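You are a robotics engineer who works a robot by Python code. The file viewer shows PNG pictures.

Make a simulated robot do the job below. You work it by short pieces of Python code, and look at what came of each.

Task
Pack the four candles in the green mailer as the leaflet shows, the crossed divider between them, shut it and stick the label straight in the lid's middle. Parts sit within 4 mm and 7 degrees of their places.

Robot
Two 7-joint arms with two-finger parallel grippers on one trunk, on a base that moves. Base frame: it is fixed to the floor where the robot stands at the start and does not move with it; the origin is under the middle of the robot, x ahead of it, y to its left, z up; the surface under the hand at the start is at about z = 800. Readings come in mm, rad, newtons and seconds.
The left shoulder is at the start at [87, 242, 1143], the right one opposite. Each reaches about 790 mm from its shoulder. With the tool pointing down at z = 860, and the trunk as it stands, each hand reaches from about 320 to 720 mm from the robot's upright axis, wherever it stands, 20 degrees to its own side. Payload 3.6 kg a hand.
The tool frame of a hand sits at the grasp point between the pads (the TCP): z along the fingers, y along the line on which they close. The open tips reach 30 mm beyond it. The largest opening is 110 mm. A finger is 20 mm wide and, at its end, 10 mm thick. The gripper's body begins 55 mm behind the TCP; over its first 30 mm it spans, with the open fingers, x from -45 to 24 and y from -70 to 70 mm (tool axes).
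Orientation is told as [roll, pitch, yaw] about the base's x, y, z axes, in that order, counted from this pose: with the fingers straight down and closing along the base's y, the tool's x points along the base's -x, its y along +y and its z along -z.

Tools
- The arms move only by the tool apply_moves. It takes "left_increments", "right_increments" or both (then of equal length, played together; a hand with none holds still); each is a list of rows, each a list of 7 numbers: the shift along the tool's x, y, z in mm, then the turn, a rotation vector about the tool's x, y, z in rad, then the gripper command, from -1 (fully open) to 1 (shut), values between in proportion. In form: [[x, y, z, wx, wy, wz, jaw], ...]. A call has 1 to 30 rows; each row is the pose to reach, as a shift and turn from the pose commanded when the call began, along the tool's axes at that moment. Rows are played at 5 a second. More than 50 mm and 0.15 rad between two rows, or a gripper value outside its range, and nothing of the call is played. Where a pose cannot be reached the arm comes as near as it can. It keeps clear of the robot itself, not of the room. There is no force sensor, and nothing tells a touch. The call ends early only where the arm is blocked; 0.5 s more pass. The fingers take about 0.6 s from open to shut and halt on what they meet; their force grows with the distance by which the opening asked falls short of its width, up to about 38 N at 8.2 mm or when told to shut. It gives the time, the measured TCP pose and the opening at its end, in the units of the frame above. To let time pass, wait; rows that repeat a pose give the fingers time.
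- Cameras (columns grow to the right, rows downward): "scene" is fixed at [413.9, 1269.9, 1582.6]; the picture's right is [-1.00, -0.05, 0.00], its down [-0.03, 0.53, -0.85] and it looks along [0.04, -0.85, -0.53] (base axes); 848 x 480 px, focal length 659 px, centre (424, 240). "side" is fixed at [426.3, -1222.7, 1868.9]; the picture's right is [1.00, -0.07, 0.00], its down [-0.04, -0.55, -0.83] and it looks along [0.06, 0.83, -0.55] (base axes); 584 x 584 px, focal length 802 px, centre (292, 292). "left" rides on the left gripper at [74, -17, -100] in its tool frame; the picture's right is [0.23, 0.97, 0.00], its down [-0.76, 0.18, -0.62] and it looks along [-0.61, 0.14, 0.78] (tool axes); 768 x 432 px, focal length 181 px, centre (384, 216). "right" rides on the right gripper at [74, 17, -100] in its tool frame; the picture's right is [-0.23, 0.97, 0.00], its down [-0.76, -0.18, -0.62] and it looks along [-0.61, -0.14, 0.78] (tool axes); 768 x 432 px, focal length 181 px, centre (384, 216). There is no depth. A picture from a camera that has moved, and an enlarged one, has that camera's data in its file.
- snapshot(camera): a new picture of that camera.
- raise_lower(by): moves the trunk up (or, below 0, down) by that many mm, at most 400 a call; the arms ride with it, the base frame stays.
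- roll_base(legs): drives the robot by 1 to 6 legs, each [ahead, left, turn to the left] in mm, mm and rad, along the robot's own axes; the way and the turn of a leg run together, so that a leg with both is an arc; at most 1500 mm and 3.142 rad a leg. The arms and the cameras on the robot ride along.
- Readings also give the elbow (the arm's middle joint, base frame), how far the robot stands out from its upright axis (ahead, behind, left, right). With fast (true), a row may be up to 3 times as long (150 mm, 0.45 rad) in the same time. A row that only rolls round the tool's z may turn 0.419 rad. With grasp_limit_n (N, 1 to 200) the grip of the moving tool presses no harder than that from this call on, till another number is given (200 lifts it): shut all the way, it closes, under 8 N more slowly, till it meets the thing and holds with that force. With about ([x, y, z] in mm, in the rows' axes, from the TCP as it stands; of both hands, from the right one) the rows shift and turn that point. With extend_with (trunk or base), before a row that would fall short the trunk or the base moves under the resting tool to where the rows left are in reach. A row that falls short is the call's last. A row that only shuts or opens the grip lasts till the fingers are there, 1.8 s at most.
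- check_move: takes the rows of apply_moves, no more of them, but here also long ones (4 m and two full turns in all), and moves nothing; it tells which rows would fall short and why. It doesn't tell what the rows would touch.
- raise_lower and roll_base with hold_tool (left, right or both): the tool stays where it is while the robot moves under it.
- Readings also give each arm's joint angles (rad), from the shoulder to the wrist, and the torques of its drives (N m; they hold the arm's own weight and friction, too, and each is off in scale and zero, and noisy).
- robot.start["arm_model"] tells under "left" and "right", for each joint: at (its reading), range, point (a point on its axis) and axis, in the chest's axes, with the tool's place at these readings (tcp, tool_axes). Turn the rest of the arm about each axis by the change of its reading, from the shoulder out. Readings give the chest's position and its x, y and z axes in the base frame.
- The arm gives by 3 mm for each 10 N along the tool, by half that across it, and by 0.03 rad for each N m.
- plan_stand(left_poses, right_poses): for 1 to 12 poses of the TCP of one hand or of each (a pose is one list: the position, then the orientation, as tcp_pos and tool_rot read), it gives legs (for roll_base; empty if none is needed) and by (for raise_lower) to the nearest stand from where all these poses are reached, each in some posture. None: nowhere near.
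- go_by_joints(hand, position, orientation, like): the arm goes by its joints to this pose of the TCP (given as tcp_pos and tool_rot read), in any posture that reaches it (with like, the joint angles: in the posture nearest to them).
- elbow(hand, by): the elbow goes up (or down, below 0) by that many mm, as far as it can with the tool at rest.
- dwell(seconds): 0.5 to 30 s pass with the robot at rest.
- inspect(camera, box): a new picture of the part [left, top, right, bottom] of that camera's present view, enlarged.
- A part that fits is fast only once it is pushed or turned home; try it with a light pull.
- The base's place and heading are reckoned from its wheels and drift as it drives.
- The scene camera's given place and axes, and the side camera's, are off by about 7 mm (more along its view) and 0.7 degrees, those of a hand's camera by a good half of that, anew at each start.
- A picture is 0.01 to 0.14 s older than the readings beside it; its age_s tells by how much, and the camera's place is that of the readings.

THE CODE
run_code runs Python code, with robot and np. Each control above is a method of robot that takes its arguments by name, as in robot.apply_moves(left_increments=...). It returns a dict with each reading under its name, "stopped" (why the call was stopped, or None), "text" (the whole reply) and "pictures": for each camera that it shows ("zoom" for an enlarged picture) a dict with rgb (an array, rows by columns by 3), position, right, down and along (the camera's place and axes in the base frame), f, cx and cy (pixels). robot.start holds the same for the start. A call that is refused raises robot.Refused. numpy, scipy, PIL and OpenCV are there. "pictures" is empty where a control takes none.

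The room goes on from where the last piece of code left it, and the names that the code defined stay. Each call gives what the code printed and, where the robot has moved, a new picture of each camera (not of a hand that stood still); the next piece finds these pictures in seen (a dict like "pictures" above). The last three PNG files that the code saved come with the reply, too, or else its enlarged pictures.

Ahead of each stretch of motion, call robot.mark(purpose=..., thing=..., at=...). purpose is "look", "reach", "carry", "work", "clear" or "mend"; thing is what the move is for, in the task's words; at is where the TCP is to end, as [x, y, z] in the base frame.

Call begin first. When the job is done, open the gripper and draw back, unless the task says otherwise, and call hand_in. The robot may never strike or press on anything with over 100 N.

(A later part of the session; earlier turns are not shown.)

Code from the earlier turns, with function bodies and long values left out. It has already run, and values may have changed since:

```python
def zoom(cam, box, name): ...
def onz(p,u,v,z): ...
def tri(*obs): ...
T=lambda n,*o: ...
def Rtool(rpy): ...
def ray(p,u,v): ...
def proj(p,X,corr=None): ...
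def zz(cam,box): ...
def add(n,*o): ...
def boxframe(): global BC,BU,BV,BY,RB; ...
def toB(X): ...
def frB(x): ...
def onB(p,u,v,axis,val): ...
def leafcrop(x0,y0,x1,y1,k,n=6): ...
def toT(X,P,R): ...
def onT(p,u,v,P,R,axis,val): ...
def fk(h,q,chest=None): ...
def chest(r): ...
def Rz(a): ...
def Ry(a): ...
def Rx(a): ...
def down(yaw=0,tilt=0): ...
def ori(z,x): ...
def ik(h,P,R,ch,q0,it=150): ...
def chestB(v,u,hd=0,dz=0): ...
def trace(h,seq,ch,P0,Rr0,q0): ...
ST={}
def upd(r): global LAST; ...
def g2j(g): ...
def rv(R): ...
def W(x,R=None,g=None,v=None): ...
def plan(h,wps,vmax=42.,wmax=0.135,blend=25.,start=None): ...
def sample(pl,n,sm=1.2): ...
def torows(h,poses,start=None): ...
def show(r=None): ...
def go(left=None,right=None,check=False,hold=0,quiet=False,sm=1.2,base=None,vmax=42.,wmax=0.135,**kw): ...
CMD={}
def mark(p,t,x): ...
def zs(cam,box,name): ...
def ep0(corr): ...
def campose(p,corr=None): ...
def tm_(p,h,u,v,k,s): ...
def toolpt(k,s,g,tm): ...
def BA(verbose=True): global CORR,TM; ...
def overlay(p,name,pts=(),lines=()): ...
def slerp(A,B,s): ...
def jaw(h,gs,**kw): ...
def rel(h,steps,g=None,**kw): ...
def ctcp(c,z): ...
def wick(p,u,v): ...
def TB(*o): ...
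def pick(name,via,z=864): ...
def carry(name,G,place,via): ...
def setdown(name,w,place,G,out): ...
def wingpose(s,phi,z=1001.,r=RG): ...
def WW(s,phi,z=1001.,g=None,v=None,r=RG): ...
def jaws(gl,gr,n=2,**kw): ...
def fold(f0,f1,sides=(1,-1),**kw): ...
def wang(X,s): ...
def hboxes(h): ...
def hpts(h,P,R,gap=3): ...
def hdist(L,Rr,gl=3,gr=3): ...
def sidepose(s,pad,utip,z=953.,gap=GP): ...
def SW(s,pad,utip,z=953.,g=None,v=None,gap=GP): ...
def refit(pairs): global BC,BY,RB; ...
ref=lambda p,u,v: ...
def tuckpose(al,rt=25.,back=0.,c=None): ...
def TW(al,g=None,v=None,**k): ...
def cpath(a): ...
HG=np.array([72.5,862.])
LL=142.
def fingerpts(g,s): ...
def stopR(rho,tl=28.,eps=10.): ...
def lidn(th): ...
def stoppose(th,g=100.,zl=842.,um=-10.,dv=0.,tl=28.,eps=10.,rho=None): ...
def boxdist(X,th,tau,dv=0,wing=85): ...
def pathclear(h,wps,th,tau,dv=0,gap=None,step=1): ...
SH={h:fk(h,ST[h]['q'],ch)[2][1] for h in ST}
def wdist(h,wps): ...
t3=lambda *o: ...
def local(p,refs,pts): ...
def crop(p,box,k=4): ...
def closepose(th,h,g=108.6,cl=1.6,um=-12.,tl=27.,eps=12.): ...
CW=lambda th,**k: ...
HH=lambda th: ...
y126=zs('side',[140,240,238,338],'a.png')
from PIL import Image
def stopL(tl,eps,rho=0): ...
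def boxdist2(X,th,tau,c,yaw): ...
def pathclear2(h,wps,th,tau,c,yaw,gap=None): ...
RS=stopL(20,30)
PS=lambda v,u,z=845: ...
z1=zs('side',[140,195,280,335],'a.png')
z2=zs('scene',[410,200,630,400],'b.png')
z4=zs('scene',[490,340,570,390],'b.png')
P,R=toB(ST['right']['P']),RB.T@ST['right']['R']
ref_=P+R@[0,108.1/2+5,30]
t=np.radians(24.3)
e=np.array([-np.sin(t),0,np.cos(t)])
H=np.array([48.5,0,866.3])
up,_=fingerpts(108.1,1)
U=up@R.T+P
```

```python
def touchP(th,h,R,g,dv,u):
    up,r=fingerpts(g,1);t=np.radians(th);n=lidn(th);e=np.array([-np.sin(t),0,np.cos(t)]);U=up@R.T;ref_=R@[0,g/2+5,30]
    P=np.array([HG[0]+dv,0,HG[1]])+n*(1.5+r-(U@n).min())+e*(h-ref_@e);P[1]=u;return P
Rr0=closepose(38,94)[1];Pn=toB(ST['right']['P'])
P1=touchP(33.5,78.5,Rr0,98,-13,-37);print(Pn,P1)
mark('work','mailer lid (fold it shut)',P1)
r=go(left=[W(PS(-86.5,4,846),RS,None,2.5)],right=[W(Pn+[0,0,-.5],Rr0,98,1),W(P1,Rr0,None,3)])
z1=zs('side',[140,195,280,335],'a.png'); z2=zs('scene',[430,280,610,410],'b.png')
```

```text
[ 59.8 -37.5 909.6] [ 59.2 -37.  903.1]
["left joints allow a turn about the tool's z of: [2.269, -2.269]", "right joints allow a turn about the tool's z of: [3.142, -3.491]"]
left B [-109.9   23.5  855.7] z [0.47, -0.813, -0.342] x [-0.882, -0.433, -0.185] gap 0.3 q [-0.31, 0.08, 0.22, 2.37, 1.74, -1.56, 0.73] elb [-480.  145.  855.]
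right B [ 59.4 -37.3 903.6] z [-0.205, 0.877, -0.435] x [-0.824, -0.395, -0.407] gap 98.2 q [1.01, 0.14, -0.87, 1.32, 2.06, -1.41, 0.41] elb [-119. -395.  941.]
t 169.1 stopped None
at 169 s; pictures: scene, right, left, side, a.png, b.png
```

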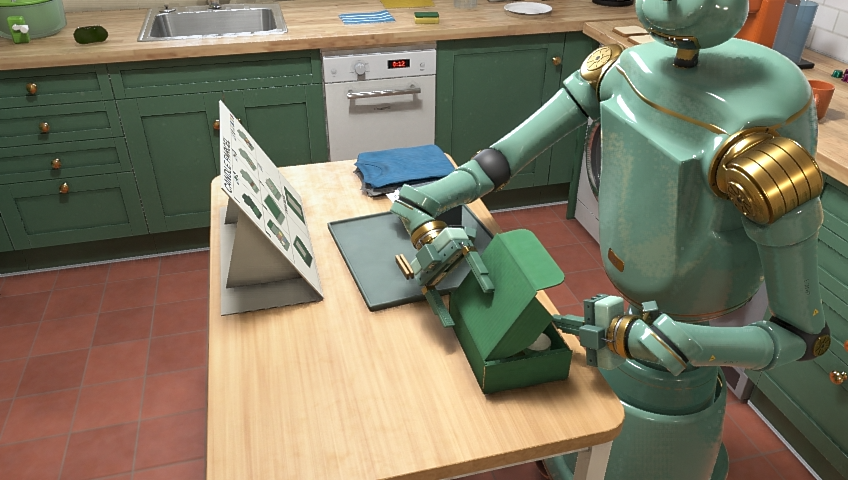

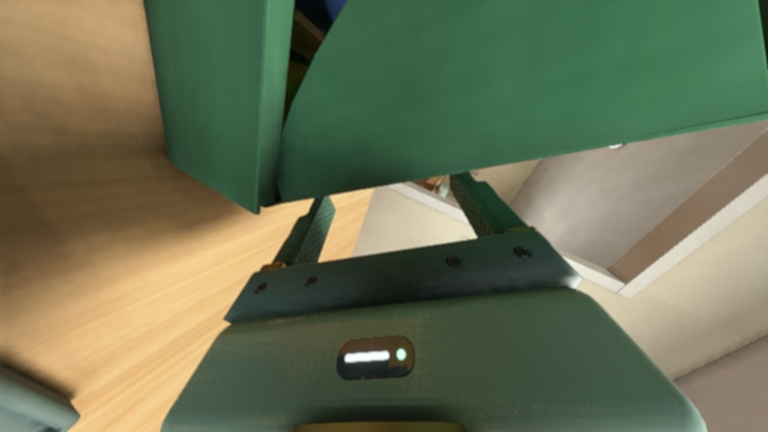

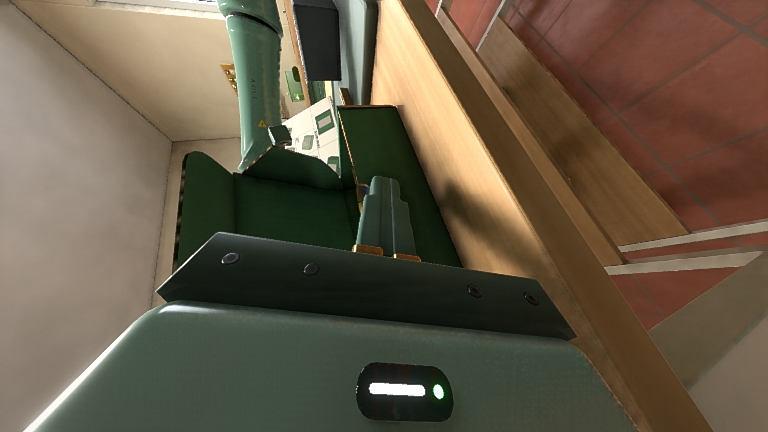

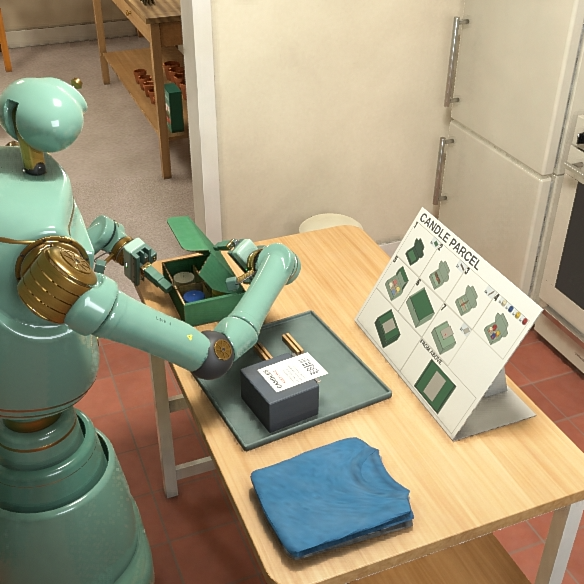

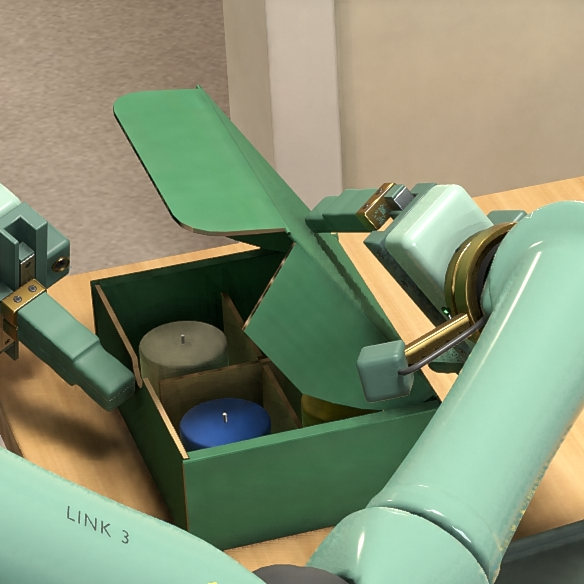

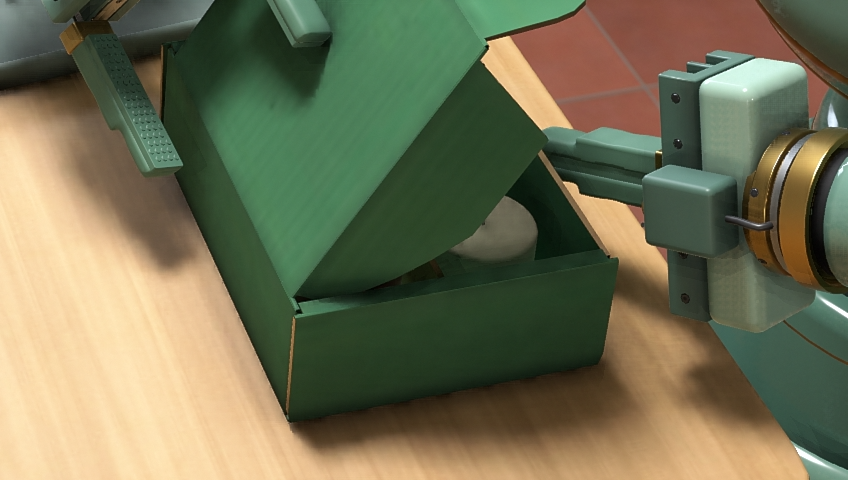

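```python
print('FL',TB((z1,92,281),(z2,617,259)))
print('FR',ref(z1,184,460))
print('BL top',onB(z2,295,316,1,97.),'BL bottom',onB(z2,287,421,1,97.),'FL bottom',onB(z2,600,363,1,97.),'FL top',onB(z2,617,259,1,97.))
print('lidL',TB((z1,198,87),(z2,486,43)),'lidR',onB(z1,291,234,1,-88))
print('BR',ref(z2,163,46))
z5=zs('scene',[480,335,560,385],'a.png');z6=zs('right',[200,0,400,220],'b.png');z7=zs('left',[290,120,390,220],'c.png')
```

```text
FL ([-85.8, 96.4, 863.0], [0.1, 0.1])
FR [-86.3 -99.6 863.2]
BL top [ 62.3  97.  865.2] BL bottom [ 62.6  97.  803.7] FL bottom [-85.5  97.  801.7] FL top [-85.5  97.  863.6]
lidL ([-18.7, 82.2, 982.6], [0.1, 0.1]) lidR [-17.5 -88.  980.5]
BR [  61.5 -100.1  863.2]
at 169 s; pictures: a.png, b.png, c.png
```

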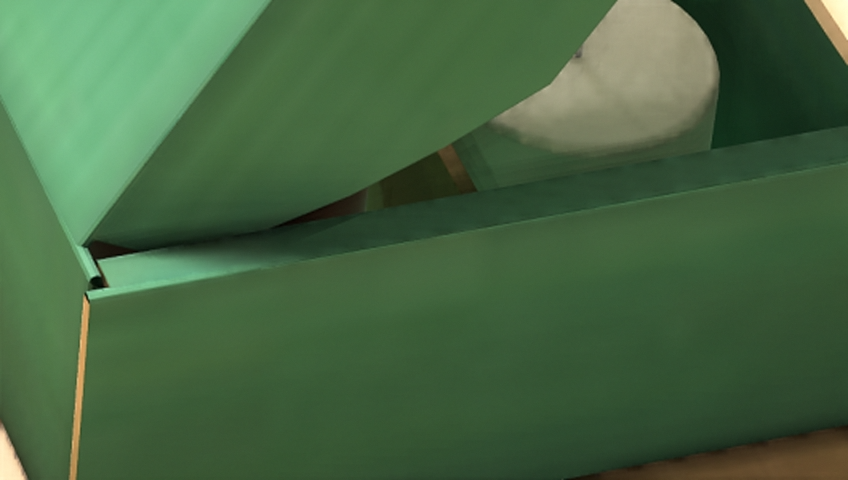

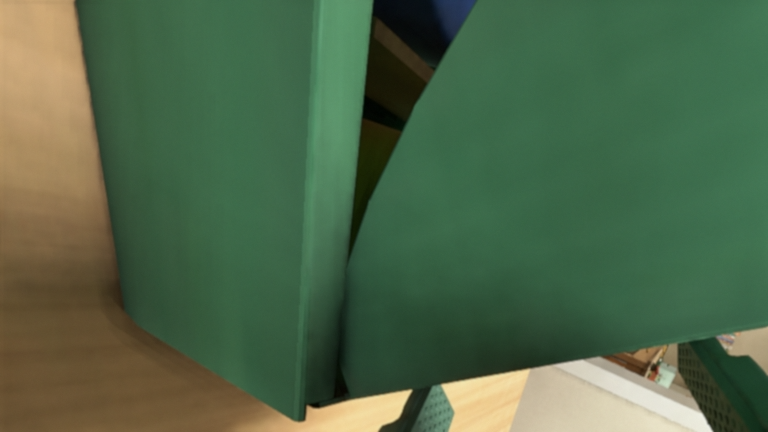

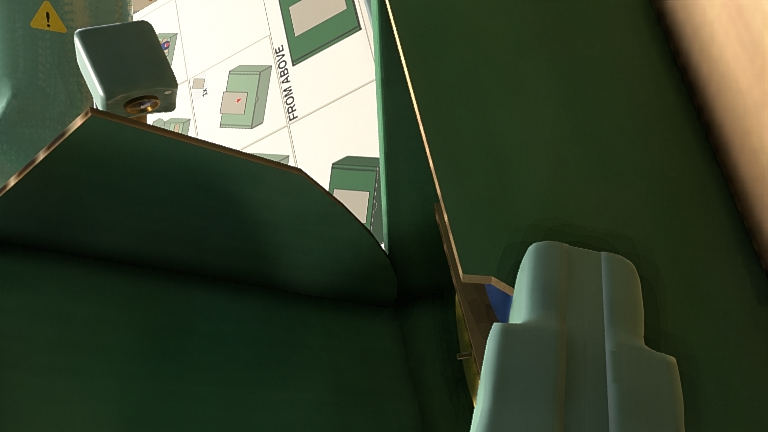

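```python
def CW2(th,h=76,dv=0,v=7):
    P_,R_,rho=closepose(th,h,g=98.2);return W(P_+[dv,0,0],R_,None,v)
mark('work','mailer lid (fold it shut)',closepose(53,75.5,g=98.2)[0])
Pl=PS(-76,4,846)
r=go(left=[W(Pl,RS,None,2.5)],right=[CW2(43,76,0,3)],quiet=True)
r=go(right=[CW2(48,75.7,0,4),CW2(53,75.5,0,4)],base={'right':CMD['right']})
z1=zs('side',[140,195,280,335],'a.png'); z2=zs('scene',[430,260,610,410],'b.png')
```

```text
["left joints allow a turn about the tool's z of: [2.618, -2.269]", "right joints allow a turn about the tool's z of: [3.142, -3.491]"]
["right joints allow a turn about the tool's z of: [3.316, -3.316]"]
left B [-99.1  25.4 854.6] z [0.472, -0.813, -0.341] x [-0.881, -0.434, -0.186] gap 0.3 q [-0.27, 0.1, 0.22, 2.34, 1.73, -1.55, 0.74] elb [-467.  147.  851.]
right B [ 58.3 -38.4 888.6] z [-0.205, 0.868, -0.452] x [-0.752, -0.435, -0.495] gap 98.2 q [0.99, 0.13, -0.86, 1.3, 2.03, -1.42, 0.27] elb [-124. -392.  938.]
t 171.8 stopped None
at 172 s; pictures: scene, right, left, side, a.png, b.png
```

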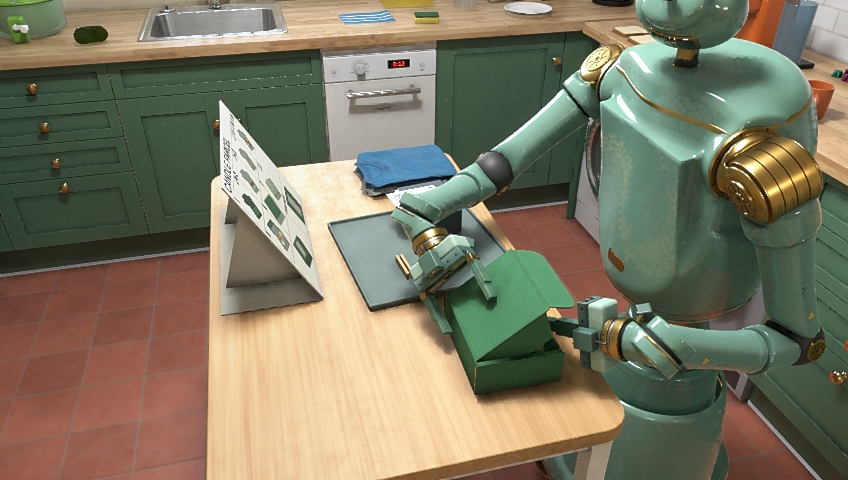

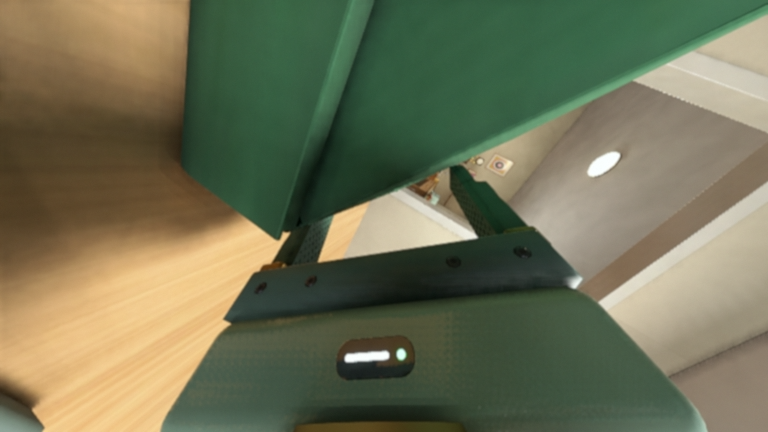

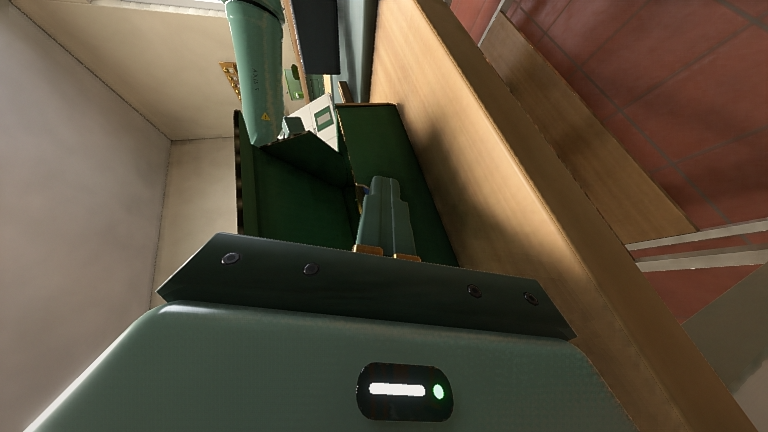

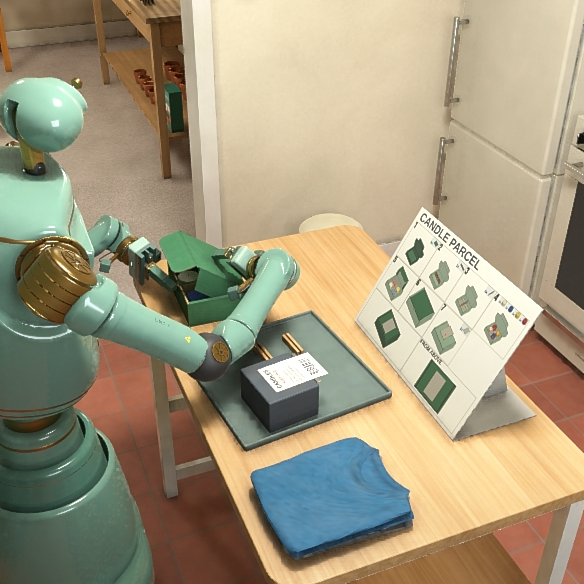

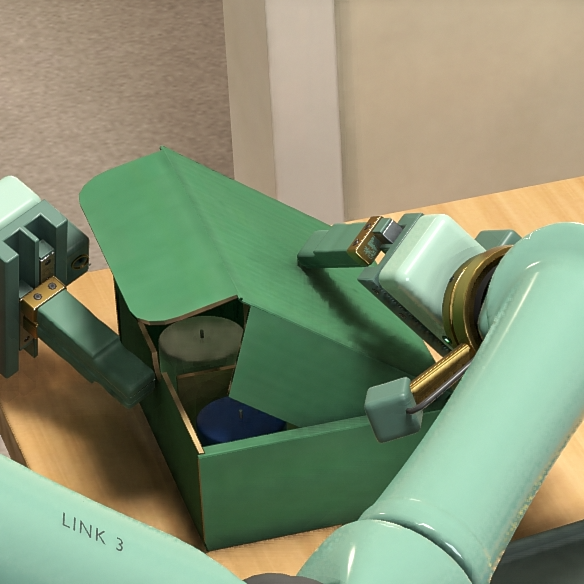

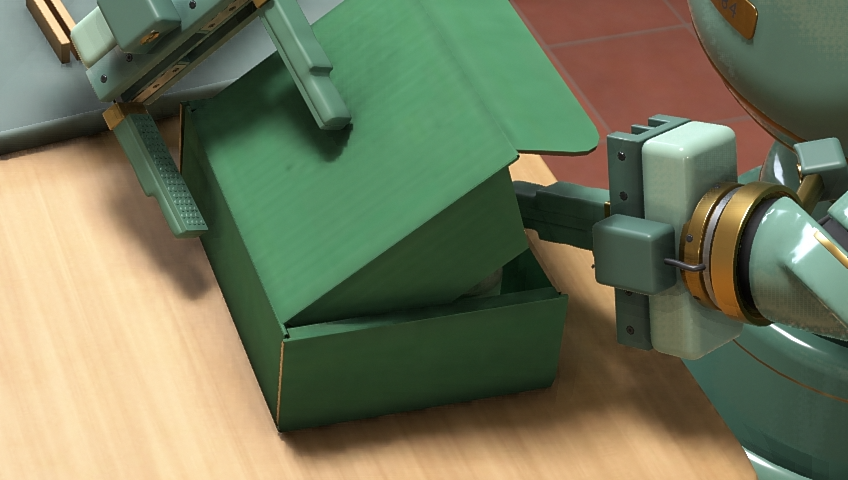

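```python
print('FR',ref(z1,201,457),'FL',ref(z2,567,296),'BL',ref(z2,283,342),'BR',ref(z2,181,104))
print('BL bottom',onB(z2,279,431,2,801.5),'FL bottom',onB(z2,553,386,2,801.5),'FR bottom',onB(z1,206,550,2,801.5))
print('lidL',TB((z1,161,148),(z2,518,157)),'lidR',onB(z1,241,299,1,-86))
print('cream',onB(z1,201.5,331,2,849.4),'blue',onB(z1,241,410,2,849.4))
y172=zs('side',[160,255,230,325],'a.png')
```

```text
FR [ -77.2 -100.2  863.2] FL [-71.6  98.7 863.2] BL [ 76.2  94.1 863.2] BR [  70.7 -102.4  863.2]
BL bottom [ 75.1  93.  801.5] FL bottom [-71.6  98.6 801.5] FR bottom [-78.1 -98.5 801.5]
lidL ([-41.8, 85.1, 947.0], [0.1, 0.1]) lidR [-45.9 -86.  946.2]
cream [-37.1  42.4 849.4] blue [-39.4 -44.2 849.4]
at 172 s; pictures: a.png
```

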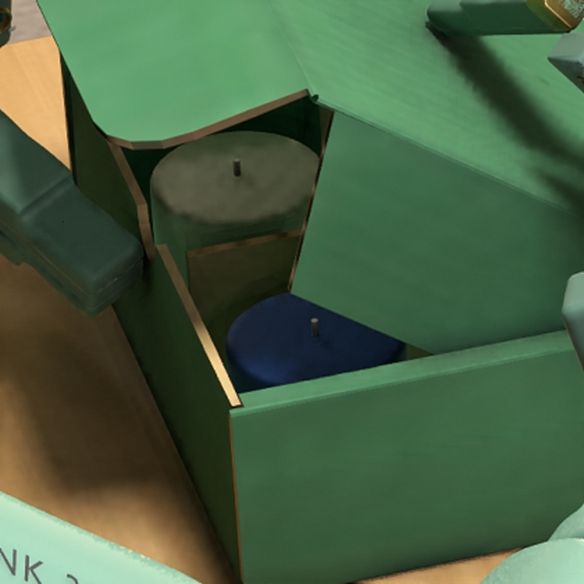

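```python
ya=zs('side',[170,268,220,318],'a.png');yb=zs('scene',[500,320,580,385],'b.png');yc=zs('side',[160,240,260,340],'c.png')
print(onB(y172,237,161,2,849.4),onB(y172,315,320,2,849.4),ref(y172,232,407),ref(y172,160,245),onB(y172,190,252,2,850.5))
print(onB(y126,187,232,2,849.4),onB(y126,259,338,2,849.4),ref(y126,200,411),ref(y126,131,297),onB(y126,157,298,2,850.5))
```

```text
[-36.8  42.6 849.4] [-39.5 -44.4 849.4] [-77.1 -97.  863.2] [-73.7 -13.2 863.2] [-62.5  -0.3 850.5]
[-79.6  37.5 849.4] [-73.7 -45.8 849.4] [-111.7 -105.   863.2] [-116.   -21.   863.2] [-103.    -6.1  850.5]
at 172 s; pictures: a.png, b.png, c.png
```

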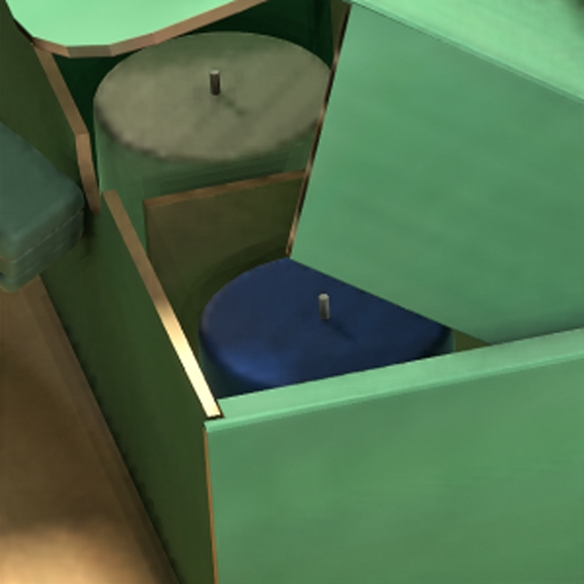

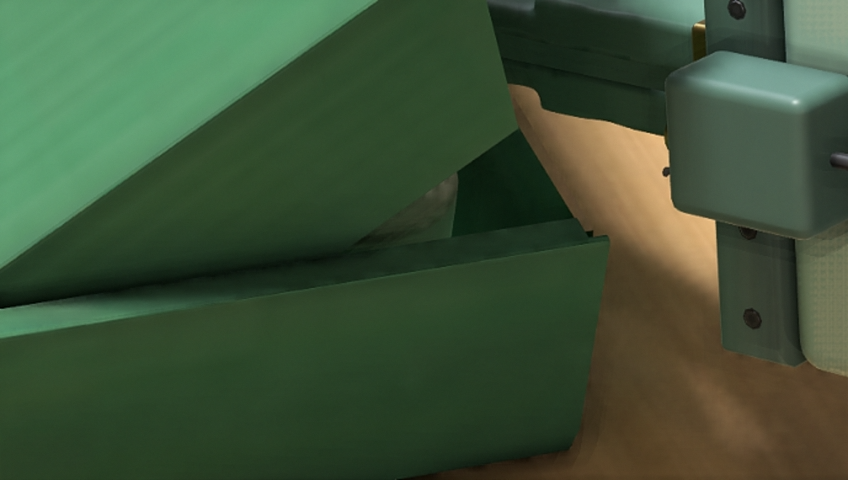

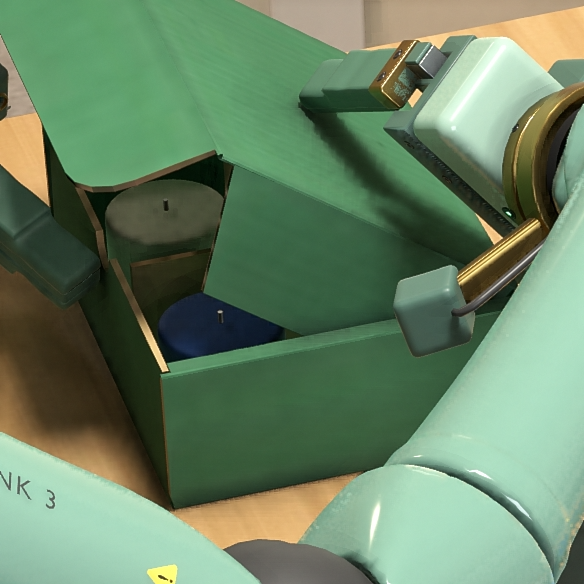

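```python
wp=[CW2(th,76,0,8) for th in(46,38,30,22,14,8)]
print([ (toB(w[0]).round(0)) for w in wp])
mark('mend','mailer lid (let it up to re-set the candles)',toB(wp[-1][0]))
r=go(right=wp)
z1=zs('side',[150,205,280,335],'a.png'); z2=zs('scene',[430,230,610,410],'b.png')
```

```text
[array([ 61., -38., 893.]), array([ 66., -38., 897.]), array([ 71., -38., 900.]), array([ 76., -38., 902.]), array([ 81., -38., 903.]), array([ 85., -38., 904.])]
["right joints allow a turn about the tool's z of: [2.618, -3.84]"]
left B [-96.5  25.3 853.9] z [0.474, -0.812, -0.34] x [-0.881, -0.436, -0.185] gap 0.3 q [-0.27, 0.09, 0.22, 2.34, 1.73, -1.55, 0.74] elb [-467.  147.  851.]
right B [ 83.1 -40.1 901.9] z [-0.202, 0.872, -0.446] x [-0.972, -0.233, -0.014] gap 98.2 q [1.1, 0.13, -0.92, 1.17, 2.14, -1.4, 0.78] elb [-101. -389.  968.]
t 173.4 stopped None
at 173 s; pictures: scene, right, side, a.png, b.png
```

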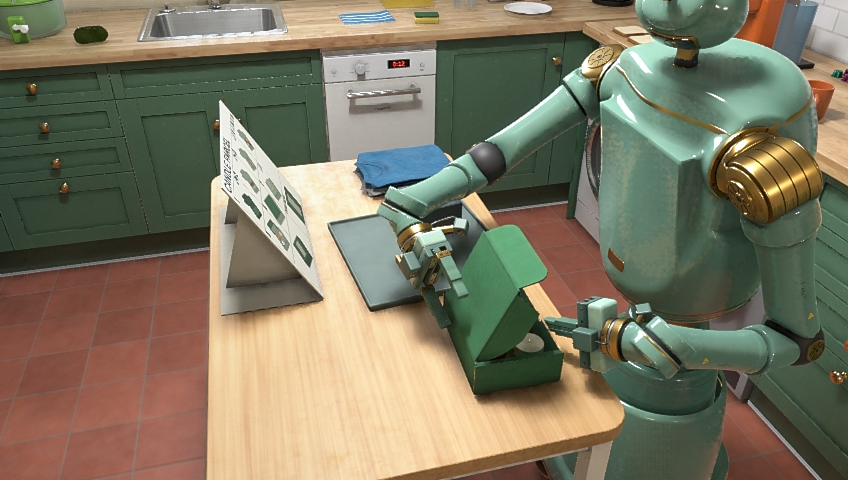

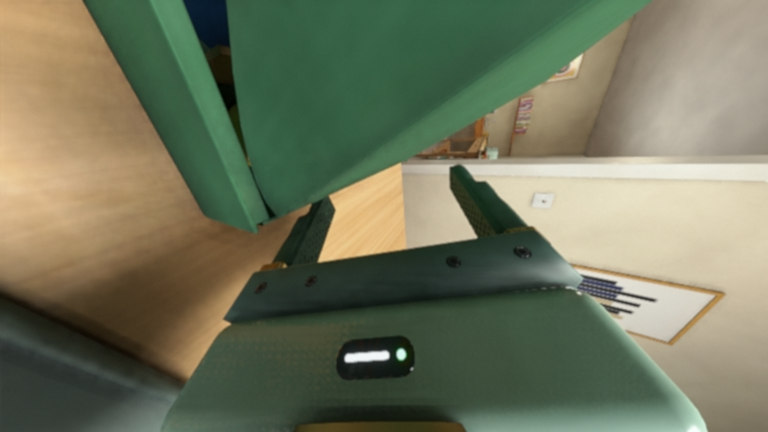

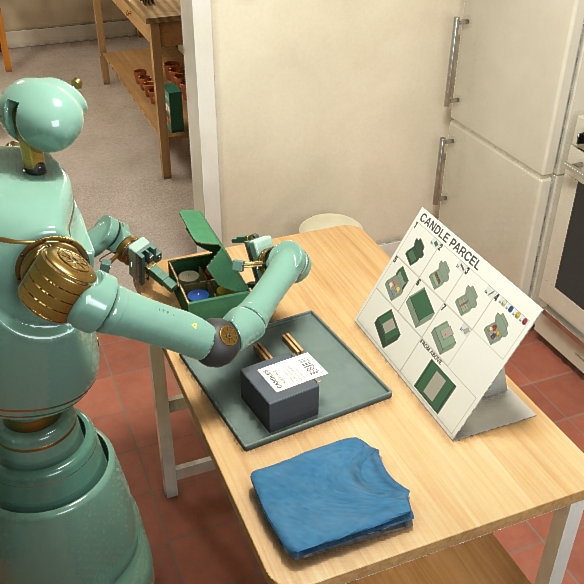

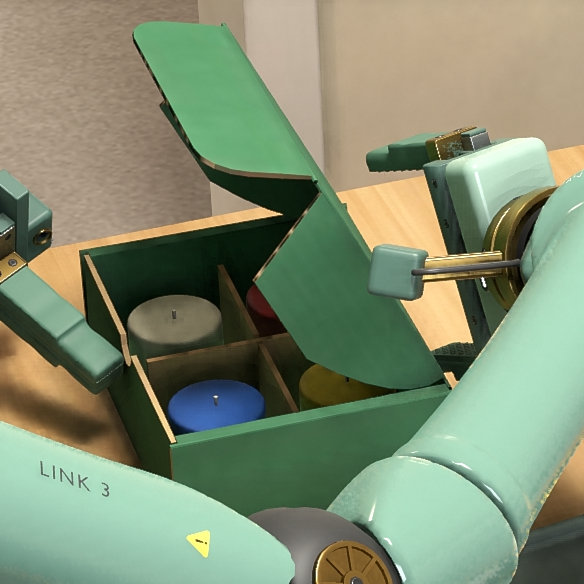

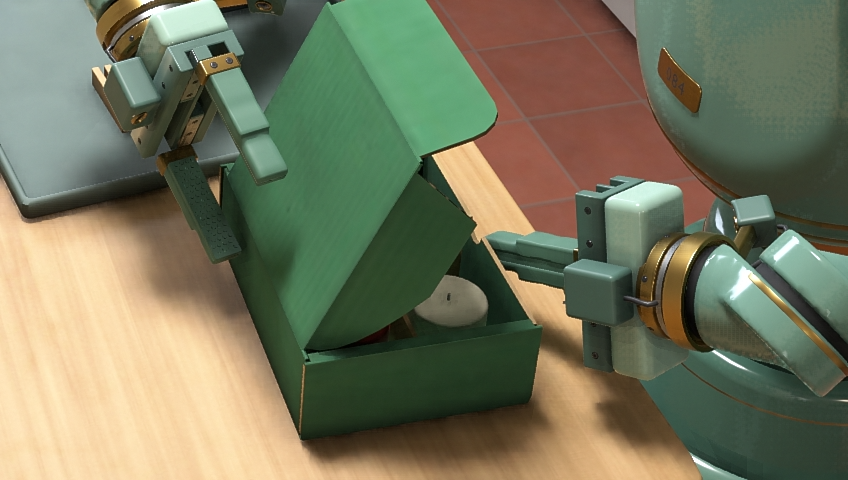

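```python
ya=zs('side',[165,252,255,322],'a.png');yb=zs('side',[195,255,245,305],'b.png');yc=zs('scene',[460,300,580,400],'c.png')
print('lid',TB((z1,223,24),(z2,421,159)),TB((z1,316,181),(z2,330,3)))
```

```text
lid ([11.0, 81.7, 991.6], [0.1, 0.1]) ([5.7, -89.3, 990.8], [0.8, 0.8])
at 173 s; pictures: a.png, b.png, c.png
```

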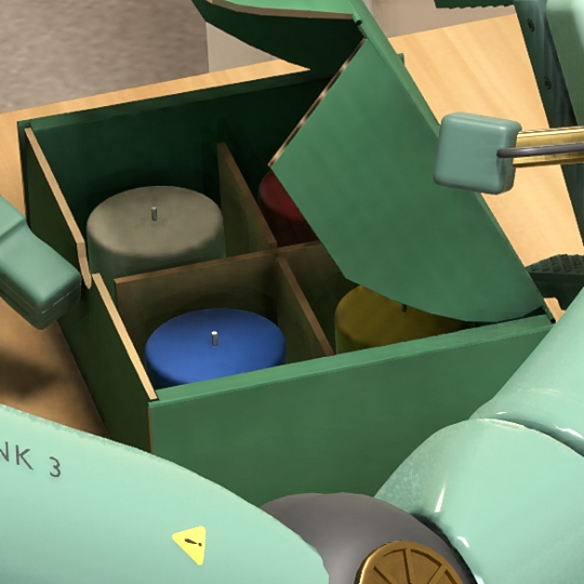

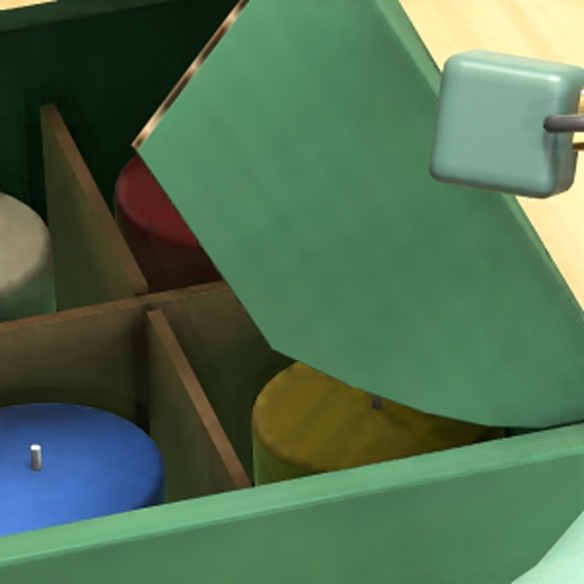

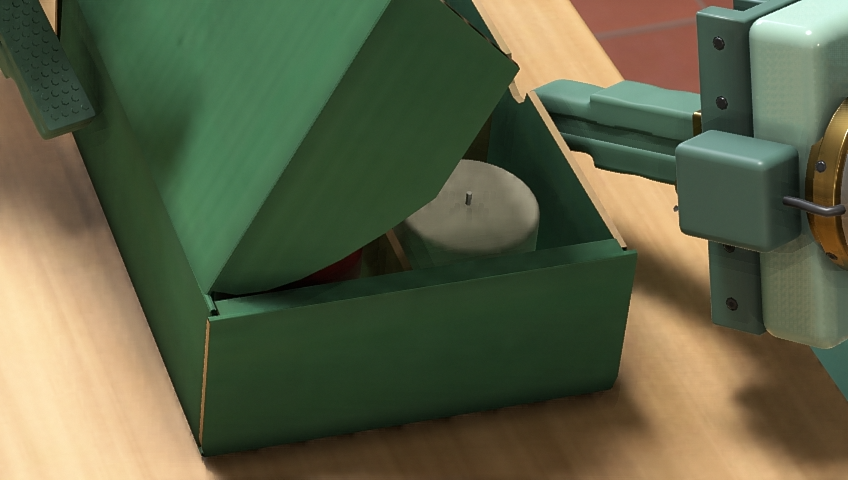

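```python
local(ya,[((-74,99),(19,122),863.2),((-74,-99),(149,405),863.2),((74,-99),(553,322),863.2)],{'cream':(154,207,849.4),'blue':(214.5,332,849.4),'yellowbase':(404,311,844.5),'shortfront':(116,280,850.5),'longleft':(220,143,850.5)})
local(yc,[((-74,99),(637,253),863.2),((74,99),(208,320),863.2)],{'cream':(469.5,193,849.4)})
print(TB((ya,19,122),(yc,637,253)),TB((ya,154,207),(yc,469.5,193)))
refit([((-74,99),ref(ya,19,122)),((-74,-99),ref(ya,149,405)),((74,-99),ref(ya,553,322)),((-74,99),ref(yc,637,253)),((74,99),ref(yc,208,320))])
circ=lambda v,u,z=844.,r=24.5:[frB([v+r*np.cos(a),u+r*np.sin(a),z]) for a in np.linspace(0,2*np.pi,36)]
from PIL import ImageDraw
def ov(p,name,pts,col=(255,255,0)):
    im=Image.fromarray(p['rgb']).copy();d=ImageDraw.Draw(im)
    for q in pts:
        a=proj(p,q);d.ellipse([a[0]-1,a[1]-1,a[0]+1,a[1]+1],fill=col)
    im.save(name)
pts=sum([circ(a,b)+[frB([a,b,849.4]),frB([a,b,844.5])] for a in(-33.2,33.2) for b in(-42,42)],[])+[frB([0,u,850.5]) for u in np.linspace(-78.5,78.5,15)]+[frB([v,0,850.5]) for v in np.linspace(-60,60,13)]
ov(ya,'a.png',pts);ov(yb,'b.png',pts);ov(yc,'c.png',pts)
```

```text
frame [-1.2 -2.2] -1.77 res [[1.2, -1.1], [0.8, -0.7], [-2.0, 1.8]]
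   {'cream': [-35.8, 45.1], 'blue': [-36.2, -42.9], 'yellowbase': [32.5, -45.3], 'shortfront': [-61.0, 0.1], 'longleft': [-1.9, 78.7]}
 frame [-0.5 -2.8] -2.2 res [[-0.2, 0.0], [0.2, -0.0]]
   {'cream': [-36.9, 43.9]}
([-70.9, 98.6, 862.9], [0.2, 0.2]) ([-35.6, 43.1, 849.9], [0.2, 0.2])
shift [-0.7 -2.5] turn -2.03 res [[0.3, -1.1], [0.7, -0.7], [-2.0, 2.4], [0.3, -0.1], [0.8, -0.5]]
at 173 s; pictures: a.png, b.png, c.png
```

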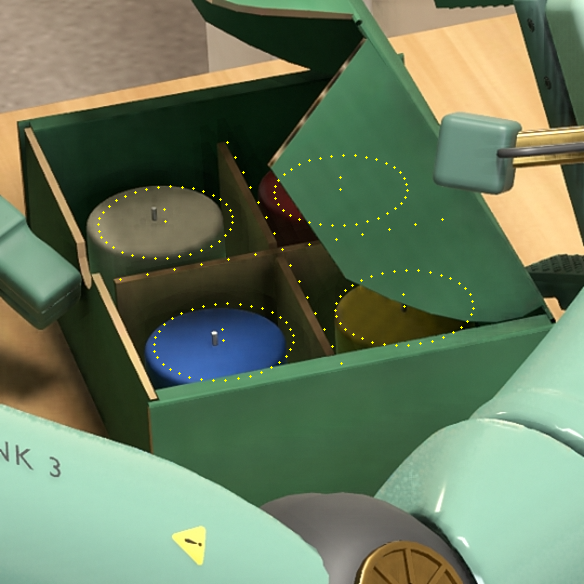

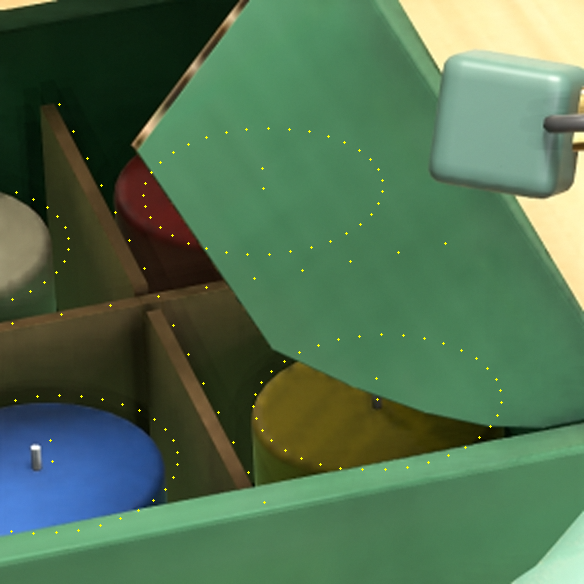

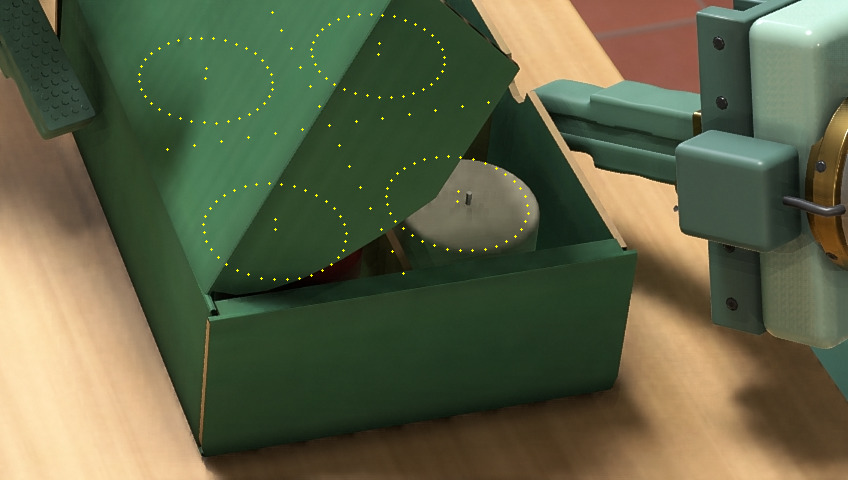

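```python
CAND={'cream':(-36.6,44.3),'blue':(-36.6,-43.),'red':(27.,43.5),'yellow':(32.,-44.5)}
TH,TAU=26.2,49.
def sdb(Y,lo,hi):
    q=np.maximum(np.array(lo)-Y,Y-np.array(hi));return (np.linalg.norm(np.maximum(q,0),axis=1)+np.minimum(q.max(1),0)).min()
def sdc(Y,c,r,z1):
    q=np.c_[np.linalg.norm(Y[:,:2]-c,axis=1)-r,Y[:,2]-z1];return (np.linalg.norm(np.maximum(q,0),axis=1)+np.minimum(q.max(1),0)).min()
def clr(X,skip=None,th=None,tau=None):
    th=TH if th is None else th;tau=TAU if tau is None else tau
    Lq=(X-[HG[0],0,HG[1]])@Ry(-th);Tq=(Lq-[0,0,LL])@Ry(-tau)
    d=dict(walls=min(sdb(X,(-74,-99,801),(-71,99,863.2)),sdb(X,(71,-99,801),(74,99,863.2)),sdb(X,(-74,90,801),(74,99,863.2)),sdb(X,(-74,-99,801),(74,-90,863.2))),
      strips=min(sdb(X,(-3.5,-79,801),(-.5,79,850.5)),sdb(X,(-62,-1.5,801),(58,1.5,850.5))),
      cand=min(min(sdc(X,c,24.5,844.5),sdc(X,c,1,849.5)) for n,c in CAND.items() if n!=skip),
      lid=sdb(Lq,(-1.5,-88,0),(1.5,88,LL+1.5)),wings=min(sdb(Lq,(-52,87,20),(0,94,137)),sdb(Lq,(-52,-94,20),(0,-87,137))),tuck=sdb(Tq,(-1.5,-82,0),(1.5,82,51)),table=X[:,2].min()-801.5)
    return {k:round(float(v),1) for k,v in d.items()}
_H={}
def hloc(h,gap):
    if (h,gap) not in _H:
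        out=[]
        bs=[(b,6) for b in hboxes(h)]+[(((-10,10),(s*gap/2,s*(gap/2+10)),(2,30)),2.5) for s in(1,-1)]+[(((-11,11),(s*gap/2,s*(gap/2+15.5)),(-56,2)),3) for s in(1,-1)]
        for b,st in bs:
            g=np.stack(np.meshgrid(*[np.linspace(a,c,max(2,int(abs(c-a)/st)+1)) for a,c in b]),-1).reshape(-1,3)
            m=np.zeros(len(g),bool)
            for i,(a,c) in enumerate(b): m|=np.isclose(g[:,i],a)|np.isclose(g[:,i],c)
            out.append(g[m])
        _H[h,gap]=np.concatenate(out)
    return _H[h,gap]
def cgrip(c,tilt,yaw,zl=836.,ahead=1.):
    R=down(yaw,tilt);d=Rz(yaw)@[1,0,0];return np.array([c[0],c[1],zl])+ahead*d-30*R[:,2]-10*R[:,0],R
SHL=toB(SH['left']);PRr,RRr=toB(ST['right']['P']),RB.T@ST['right']['R']
for n,c in CAND.items():
    res=[]
    for tilt in range(18,62,4):
        for yaw in range(-24,25,4):
            m={}
            for dv,gap in((0,58),(6 if n=='red' else 4,58)):
                P,R=cgrip((c[0]+dv,c[1]),tilt,yaw);d=clr(hloc('left',gap)@R.T+P,n)
                m={k:min(m.get(k,99),v) for k,v in d.items()}
            w=np.linalg.norm(P-190*R[:,2]-SHL)
            res.append((min(m['strips']+1.5,m['cand']+1.5,m['walls'],m['lid']-2,m['wings']-2,m['tuck']-2,w-246),tilt,yaw,int(w),m))
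    res.sort(key=lambda a:-a[0]);print(n)
    for a in res[:5]: print('  ',a)
```

```text
cream
   (3.8, 34, 12, 260, {'walls': 3.8, 'strips': 2.8, 'cand': 19.2, 'lid': 55.0, 'wings': 25.1, 'tuck': 24.4, 'table': 34.5})
   (3.6, 30, 12, 267, {'walls': 3.6, 'strips': 3.1, 'cand': 18.4, 'lid': 48.5, 'wings': 21.0, 'tuck': 16.9, 'table': 34.5})
   (3.4, 26, 12, 275, {'walls': 3.4, 'strips': 2.4, 'cand': 17.7, 'lid': 41.8, 'wings': 18.5, 'tuck': 7.0, 'table': 34.5})
   (3.3, 38, 12, 255, {'walls': 3.3, 'strips': 2.6, 'cand': 20.2, 'lid': 61.7, 'wings': 30.2, 'tuck': 33.8, 'table': 34.5})
   (3.0, 34, 16, 264, {'walls': 3.4, 'strips': 1.5, 'cand': 16.9, 'lid': 53.6, 'wings': 26.2, 'tuck': 23.1, 'table': 34.5})
blue
   (3.7, 26, -12, 294, {'walls': 4.6, 'strips': 2.2, 'cand': 23.2, 'lid': 41.8, 'wings': 19.8, 'tuck': 7.0, 'table': 34.5})
   (3.6, 26, -8, 296, {'walls': 3.8, 'strips': 2.1, 'cand': 23.6, 'lid': 43.2, 'wings': 20.4, 'tuck': 9.7, 'table': 34.5})
   (3.5, 30, -8, 286, {'walls': 3.9, 'strips': 2.0, 'cand': 22.8, 'lid': 49.8, 'wings': 22.0, 'tuck': 17.8, 'table': 34.5})
   (3.4, 30, -12, 284, {'walls': 4.8, 'strips': 1.9, 'cand': 22.4, 'lid': 48.5, 'wings': 22.2, 'tuck': 16.9, 'table': 34.5})
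   (3.3, 38, -4, 275, {'walls': 3.3, 'strips': 1.9, 'cand': 22.5, 'lid': 64.6, 'wings': 28.3, 'tuck': 36.8, 'table': 34.5})
red
   (1.7, 50, 20, 310, {'walls': 5.1, 'strips': 0.2, 'cand': 16.0, 'lid': 15.5, 'wings': 4.1, 'tuck': 16.1, 'table': 34.5})
   (1.2000000000000002, 46, 20, 312, {'walls': 4.8, 'strips': 0.7, 'cand': 18.1, 'lid': 13.3, 'wings': 3.2, 'tuck': 4.4, 'table': 34.5})
   (1.2, 54, 16, 304, {'walls': 5.5, 'strips': -0.3, 'cand': 15.2, 'lid': 17.7, 'wings': 3.3, 'tuck': 31.2, 'table': 34.5})
   (0.6000000000000001, 50, 16, 304, {'walls': 5.2, 'strips': 0.2, 'cand': 17.6, 'lid': 17.3, 'wings': 2.6, 'tuck': 19.3, 'table': 34.5})
   (0.5, 54, 20, 311, {'walls': 5.5, 'strips': -1.0, 'cand': 13.7, 'lid': 15.8, 'wings': 4.9, 'tuck': 28.1, 'table': 34.5})
yellow
   (2.2, 50, -24, 306, {'walls': 4.2, 'strips': 0.7, 'cand': 16.9, 'lid': 11.9, 'wings': 4.6, 'tuck': 10.5, 'table': 34.5})
   (1.9, 54, -20, 303, {'walls': 4.5, 'strips': 0.4, 'cand': 15.8, 'lid': 13.4, 'wings': 3.9, 'tuck': 26.4, 'table': 34.5})
   (1.7, 54, -24, 304, {'walls': 4.7, 'strips': 0.2, 'cand': 15.6, 'lid': 11.9, 'wings': 4.9, 'tuck': 22.9, 'table': 34.5})
   (1.1, 50, -20, 305, {'walls': 4.1, 'strips': 0.7, 'cand': 16.9, 'lid': 13.3, 'wings': 3.1, 'tuck': 14.1, 'table': 34.5})
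   (0.8999999999999999, 58, -16, 304, {'walls': 4.8, 'strips': -0.5, 'cand': 15.3, 'lid': 15.7, 'wings': 2.9, 'tuck': 41.0, 'table': 26.6})
at 173 s; pictures: none, as the robot has not moved
```

```python
print(r['text'])
for px in((365,40),(270,166),(347,277),(440,315),(500,321),(545,312)):
    q=onB(ya,*px,1,-90.);print(((q-[HG[0],0,HG[1]])@Ry(-26.2)).round(1))
print(TB((ya,270,166),(yc,519,66)) , 'left wing tip', TB((z1,160,105),(z2,476,223)))
print(TB((z1,203,158),(z2,425,0)))
print(robot.start['arm_model']['left'])
```

```text
time: 173.4
left_tcp_pos: [243.2, 371.9, 853.9]
left_tool_rot: [-1.217, -0.186, 0.778]
left_finger_gap: 0.3
left_joint angles: [-0.267, 0.094, 0.216, 2.34, 1.726, -1.55, 0.737]
left_joint torques: [0.85, 0.78, 0.63, 5.67, 0.68, 0.8, 0.02]
left_elbow: [-146.9, 371.6, 850.7]
right_tcp_pos: [434.3, 366.0, 901.9]
right_tool_rot: [1.109, -0.014, 0.553]
right_finger_gap: 98.2
right_joint angles: [1.098, 0.126, -0.92, 1.173, 2.14, -1.4, 0.777]
right_joint torques: [16.09, -3.83, 6.24, 5.65, 0.73, 0.48, 0.05]
right_elbow: [368.6, -23.2, 968.0]
right joints allow a turn about the tool's z of: [2.618, -3.84]
trunk travel left (down, up): [-259.0, 504.0]
robot x, y, heading: [-39.0, 119.5, 0.315]
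stands out: [629.0, 302.0, 356.0, 335.0]
chest position: [24.4, 138.1, 1147.2]
chest axes: [[0.934, 0.305, -0.1863], [-0.3104, 0.9506, -0.0001], [0.1771, 0.058, 0.9825]]
[ -0.7 -90.  137.7]
[-50.7 -90.  115.2]
[-50.7 -90.   59.7]
[-31.6 -90.   25.1]
[-15.5 -90.    9. ]
[ -0.6 -90.    1.9]
([-28.8, 18.5, 885.2], [29.9, 29.9]) left wing tip ([-25.8, 92.2, 946.1], [0.1, 0.1])
([-42.1, -62.0, 1000.6], [3.3, 3.3])
{'at': [1.47306, 1.47602, -0.81053, 2.43421, 2.8599, -2.43089, 1.94046], 'range': [[-1.15192, 2.96706], [-0.40143, 2.56563], [-2.56563, 2.56563], [0.03491, 2.51327], [-2.86234, 2.86234], [-2.86234, 2.86234], [-3.00197, 3.00197]], 'point': [[19.4, 173.5, 0.2], [19.4, 241.5, 0.2], [28.2, 334.7, -0.6], [71.6, 550.1, 15.4], [131.2, 493.6, 66.4], [217.1, 336.7, 146.1], [227.4, 336.7, 92.1]], 'axis': [[0.0, -1.0, -0.0002], [0.097, -0.0002, 0.9953], [-0.0941, -0.9955, 0.009], [0.6126, -0.0651, -0.7877], [-0.4385, 0.8012, -0.4071], [-0.8871, 0.3117, 0.3404], [-0.187, -0.0002, 0.9824]], 'slides': [False, False, False, False, False, False, False], 'tcp': [252.6, 336.8, -40.5], 'tool_axes': [[-0.9824, -0.0012, -0.187], [-0.0013, 1.0, 0.0], [0.187, 0.0002, -0.9824]]}
at 173 s; pictures: none, as the robot has not moved
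```

```python
Pl=toB(ST['left']['P']);mark('mend','candles (set back in their places)',Pl+[-12,0,78])
r=go(left=[W(Pl+[-12,0,8],None,None,12)],quiet=True)
c0=np.array(r['chest position']) if 'chest position' in r else None
print([k for k in r if k not in('text','pictures')])
r=upd(robot.raise_lower(by=70,hold_tool='right'));print(r['text']);show()
```

```text
["left joints allow a turn about the tool's z of: [2.443, -2.269]"]
['stopped', 'time', 'left_tcp_pos', 'left_tool_rot', 'left_finger_gap', 'left_joint angles', 'left_joint torques', 'left_elbow', 'right_tcp_pos', 'right_tool_rot', 'right_finger_gap', 'right_joint angles', 'right_joint torques', 'right_elbow', "left joints allow a turn about the tool's z of", 'trunk travel left (down, up)', 'robot x, y, heading', 'stands out', 'chest position', 'chest axes']
time: 176.2
left_tcp_pos: [229.9, 368.9, 932.1]
left_tool_rot: [-1.217, -0.188, 0.78]
left_finger_gap: 0.3
left_joint angles: [-0.29, 0.866, -0.208, 2.339, 1.539, -0.599, 0.723]
left_joint torques: [1.72, 5.23, 3.55, 5.14, 0.39, 0.53, 0.0]
left_elbow: [-181.0, 570.2, 1015.6]
right_tcp_pos: [433.8, 367.4, 901.2]
right_tool_rot: [1.107, -0.015, 0.553]
right_finger_gap: 98.2
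right_joint angles: [1.018, -0.005, -0.874, 0.794, 2.162, -1.443, 0.485]
right_joint torques: [16.85, -3.7, 3.96, 6.3, 0.73, 0.51, 0.11]
right_elbow: [333.3, 6.5, 1034.3]
trunk travel left (down, up): [-329.0, 434.0]
robot x, y, heading: [-38.9, 119.5, 0.315]
stands out: [627.0, 302.0, 554.0, 307.0]
chest position: [2.4, 131.3, 1215.6]
chest axes: [[0.9434, 0.3081, -0.1229], [-0.3105, 0.9506, -0.0001], [0.1168, 0.0383, 0.9924]]
left B [-110.3   25.2  932.1] z [0.504, -0.794, -0.34] x [-0.863, -0.469, -0.187] gap 0.3 q [-0.29, 0.87, -0.21, 2.34, 1.54, -0.6, 0.72] elb [-449.  333. 1016.]
right B [ 85.  -33.1 901.2] z [-0.232, 0.864, -0.447] x [-0.964, -0.267, -0.015] gap 98.2 q [1.02, -0.0, -0.87, 0.79, 2.16, -1.44, 0.48] elb [-112. -352. 1034.]
t 176.2 stopped None
at 176 s; pictures: scene, left, side
```

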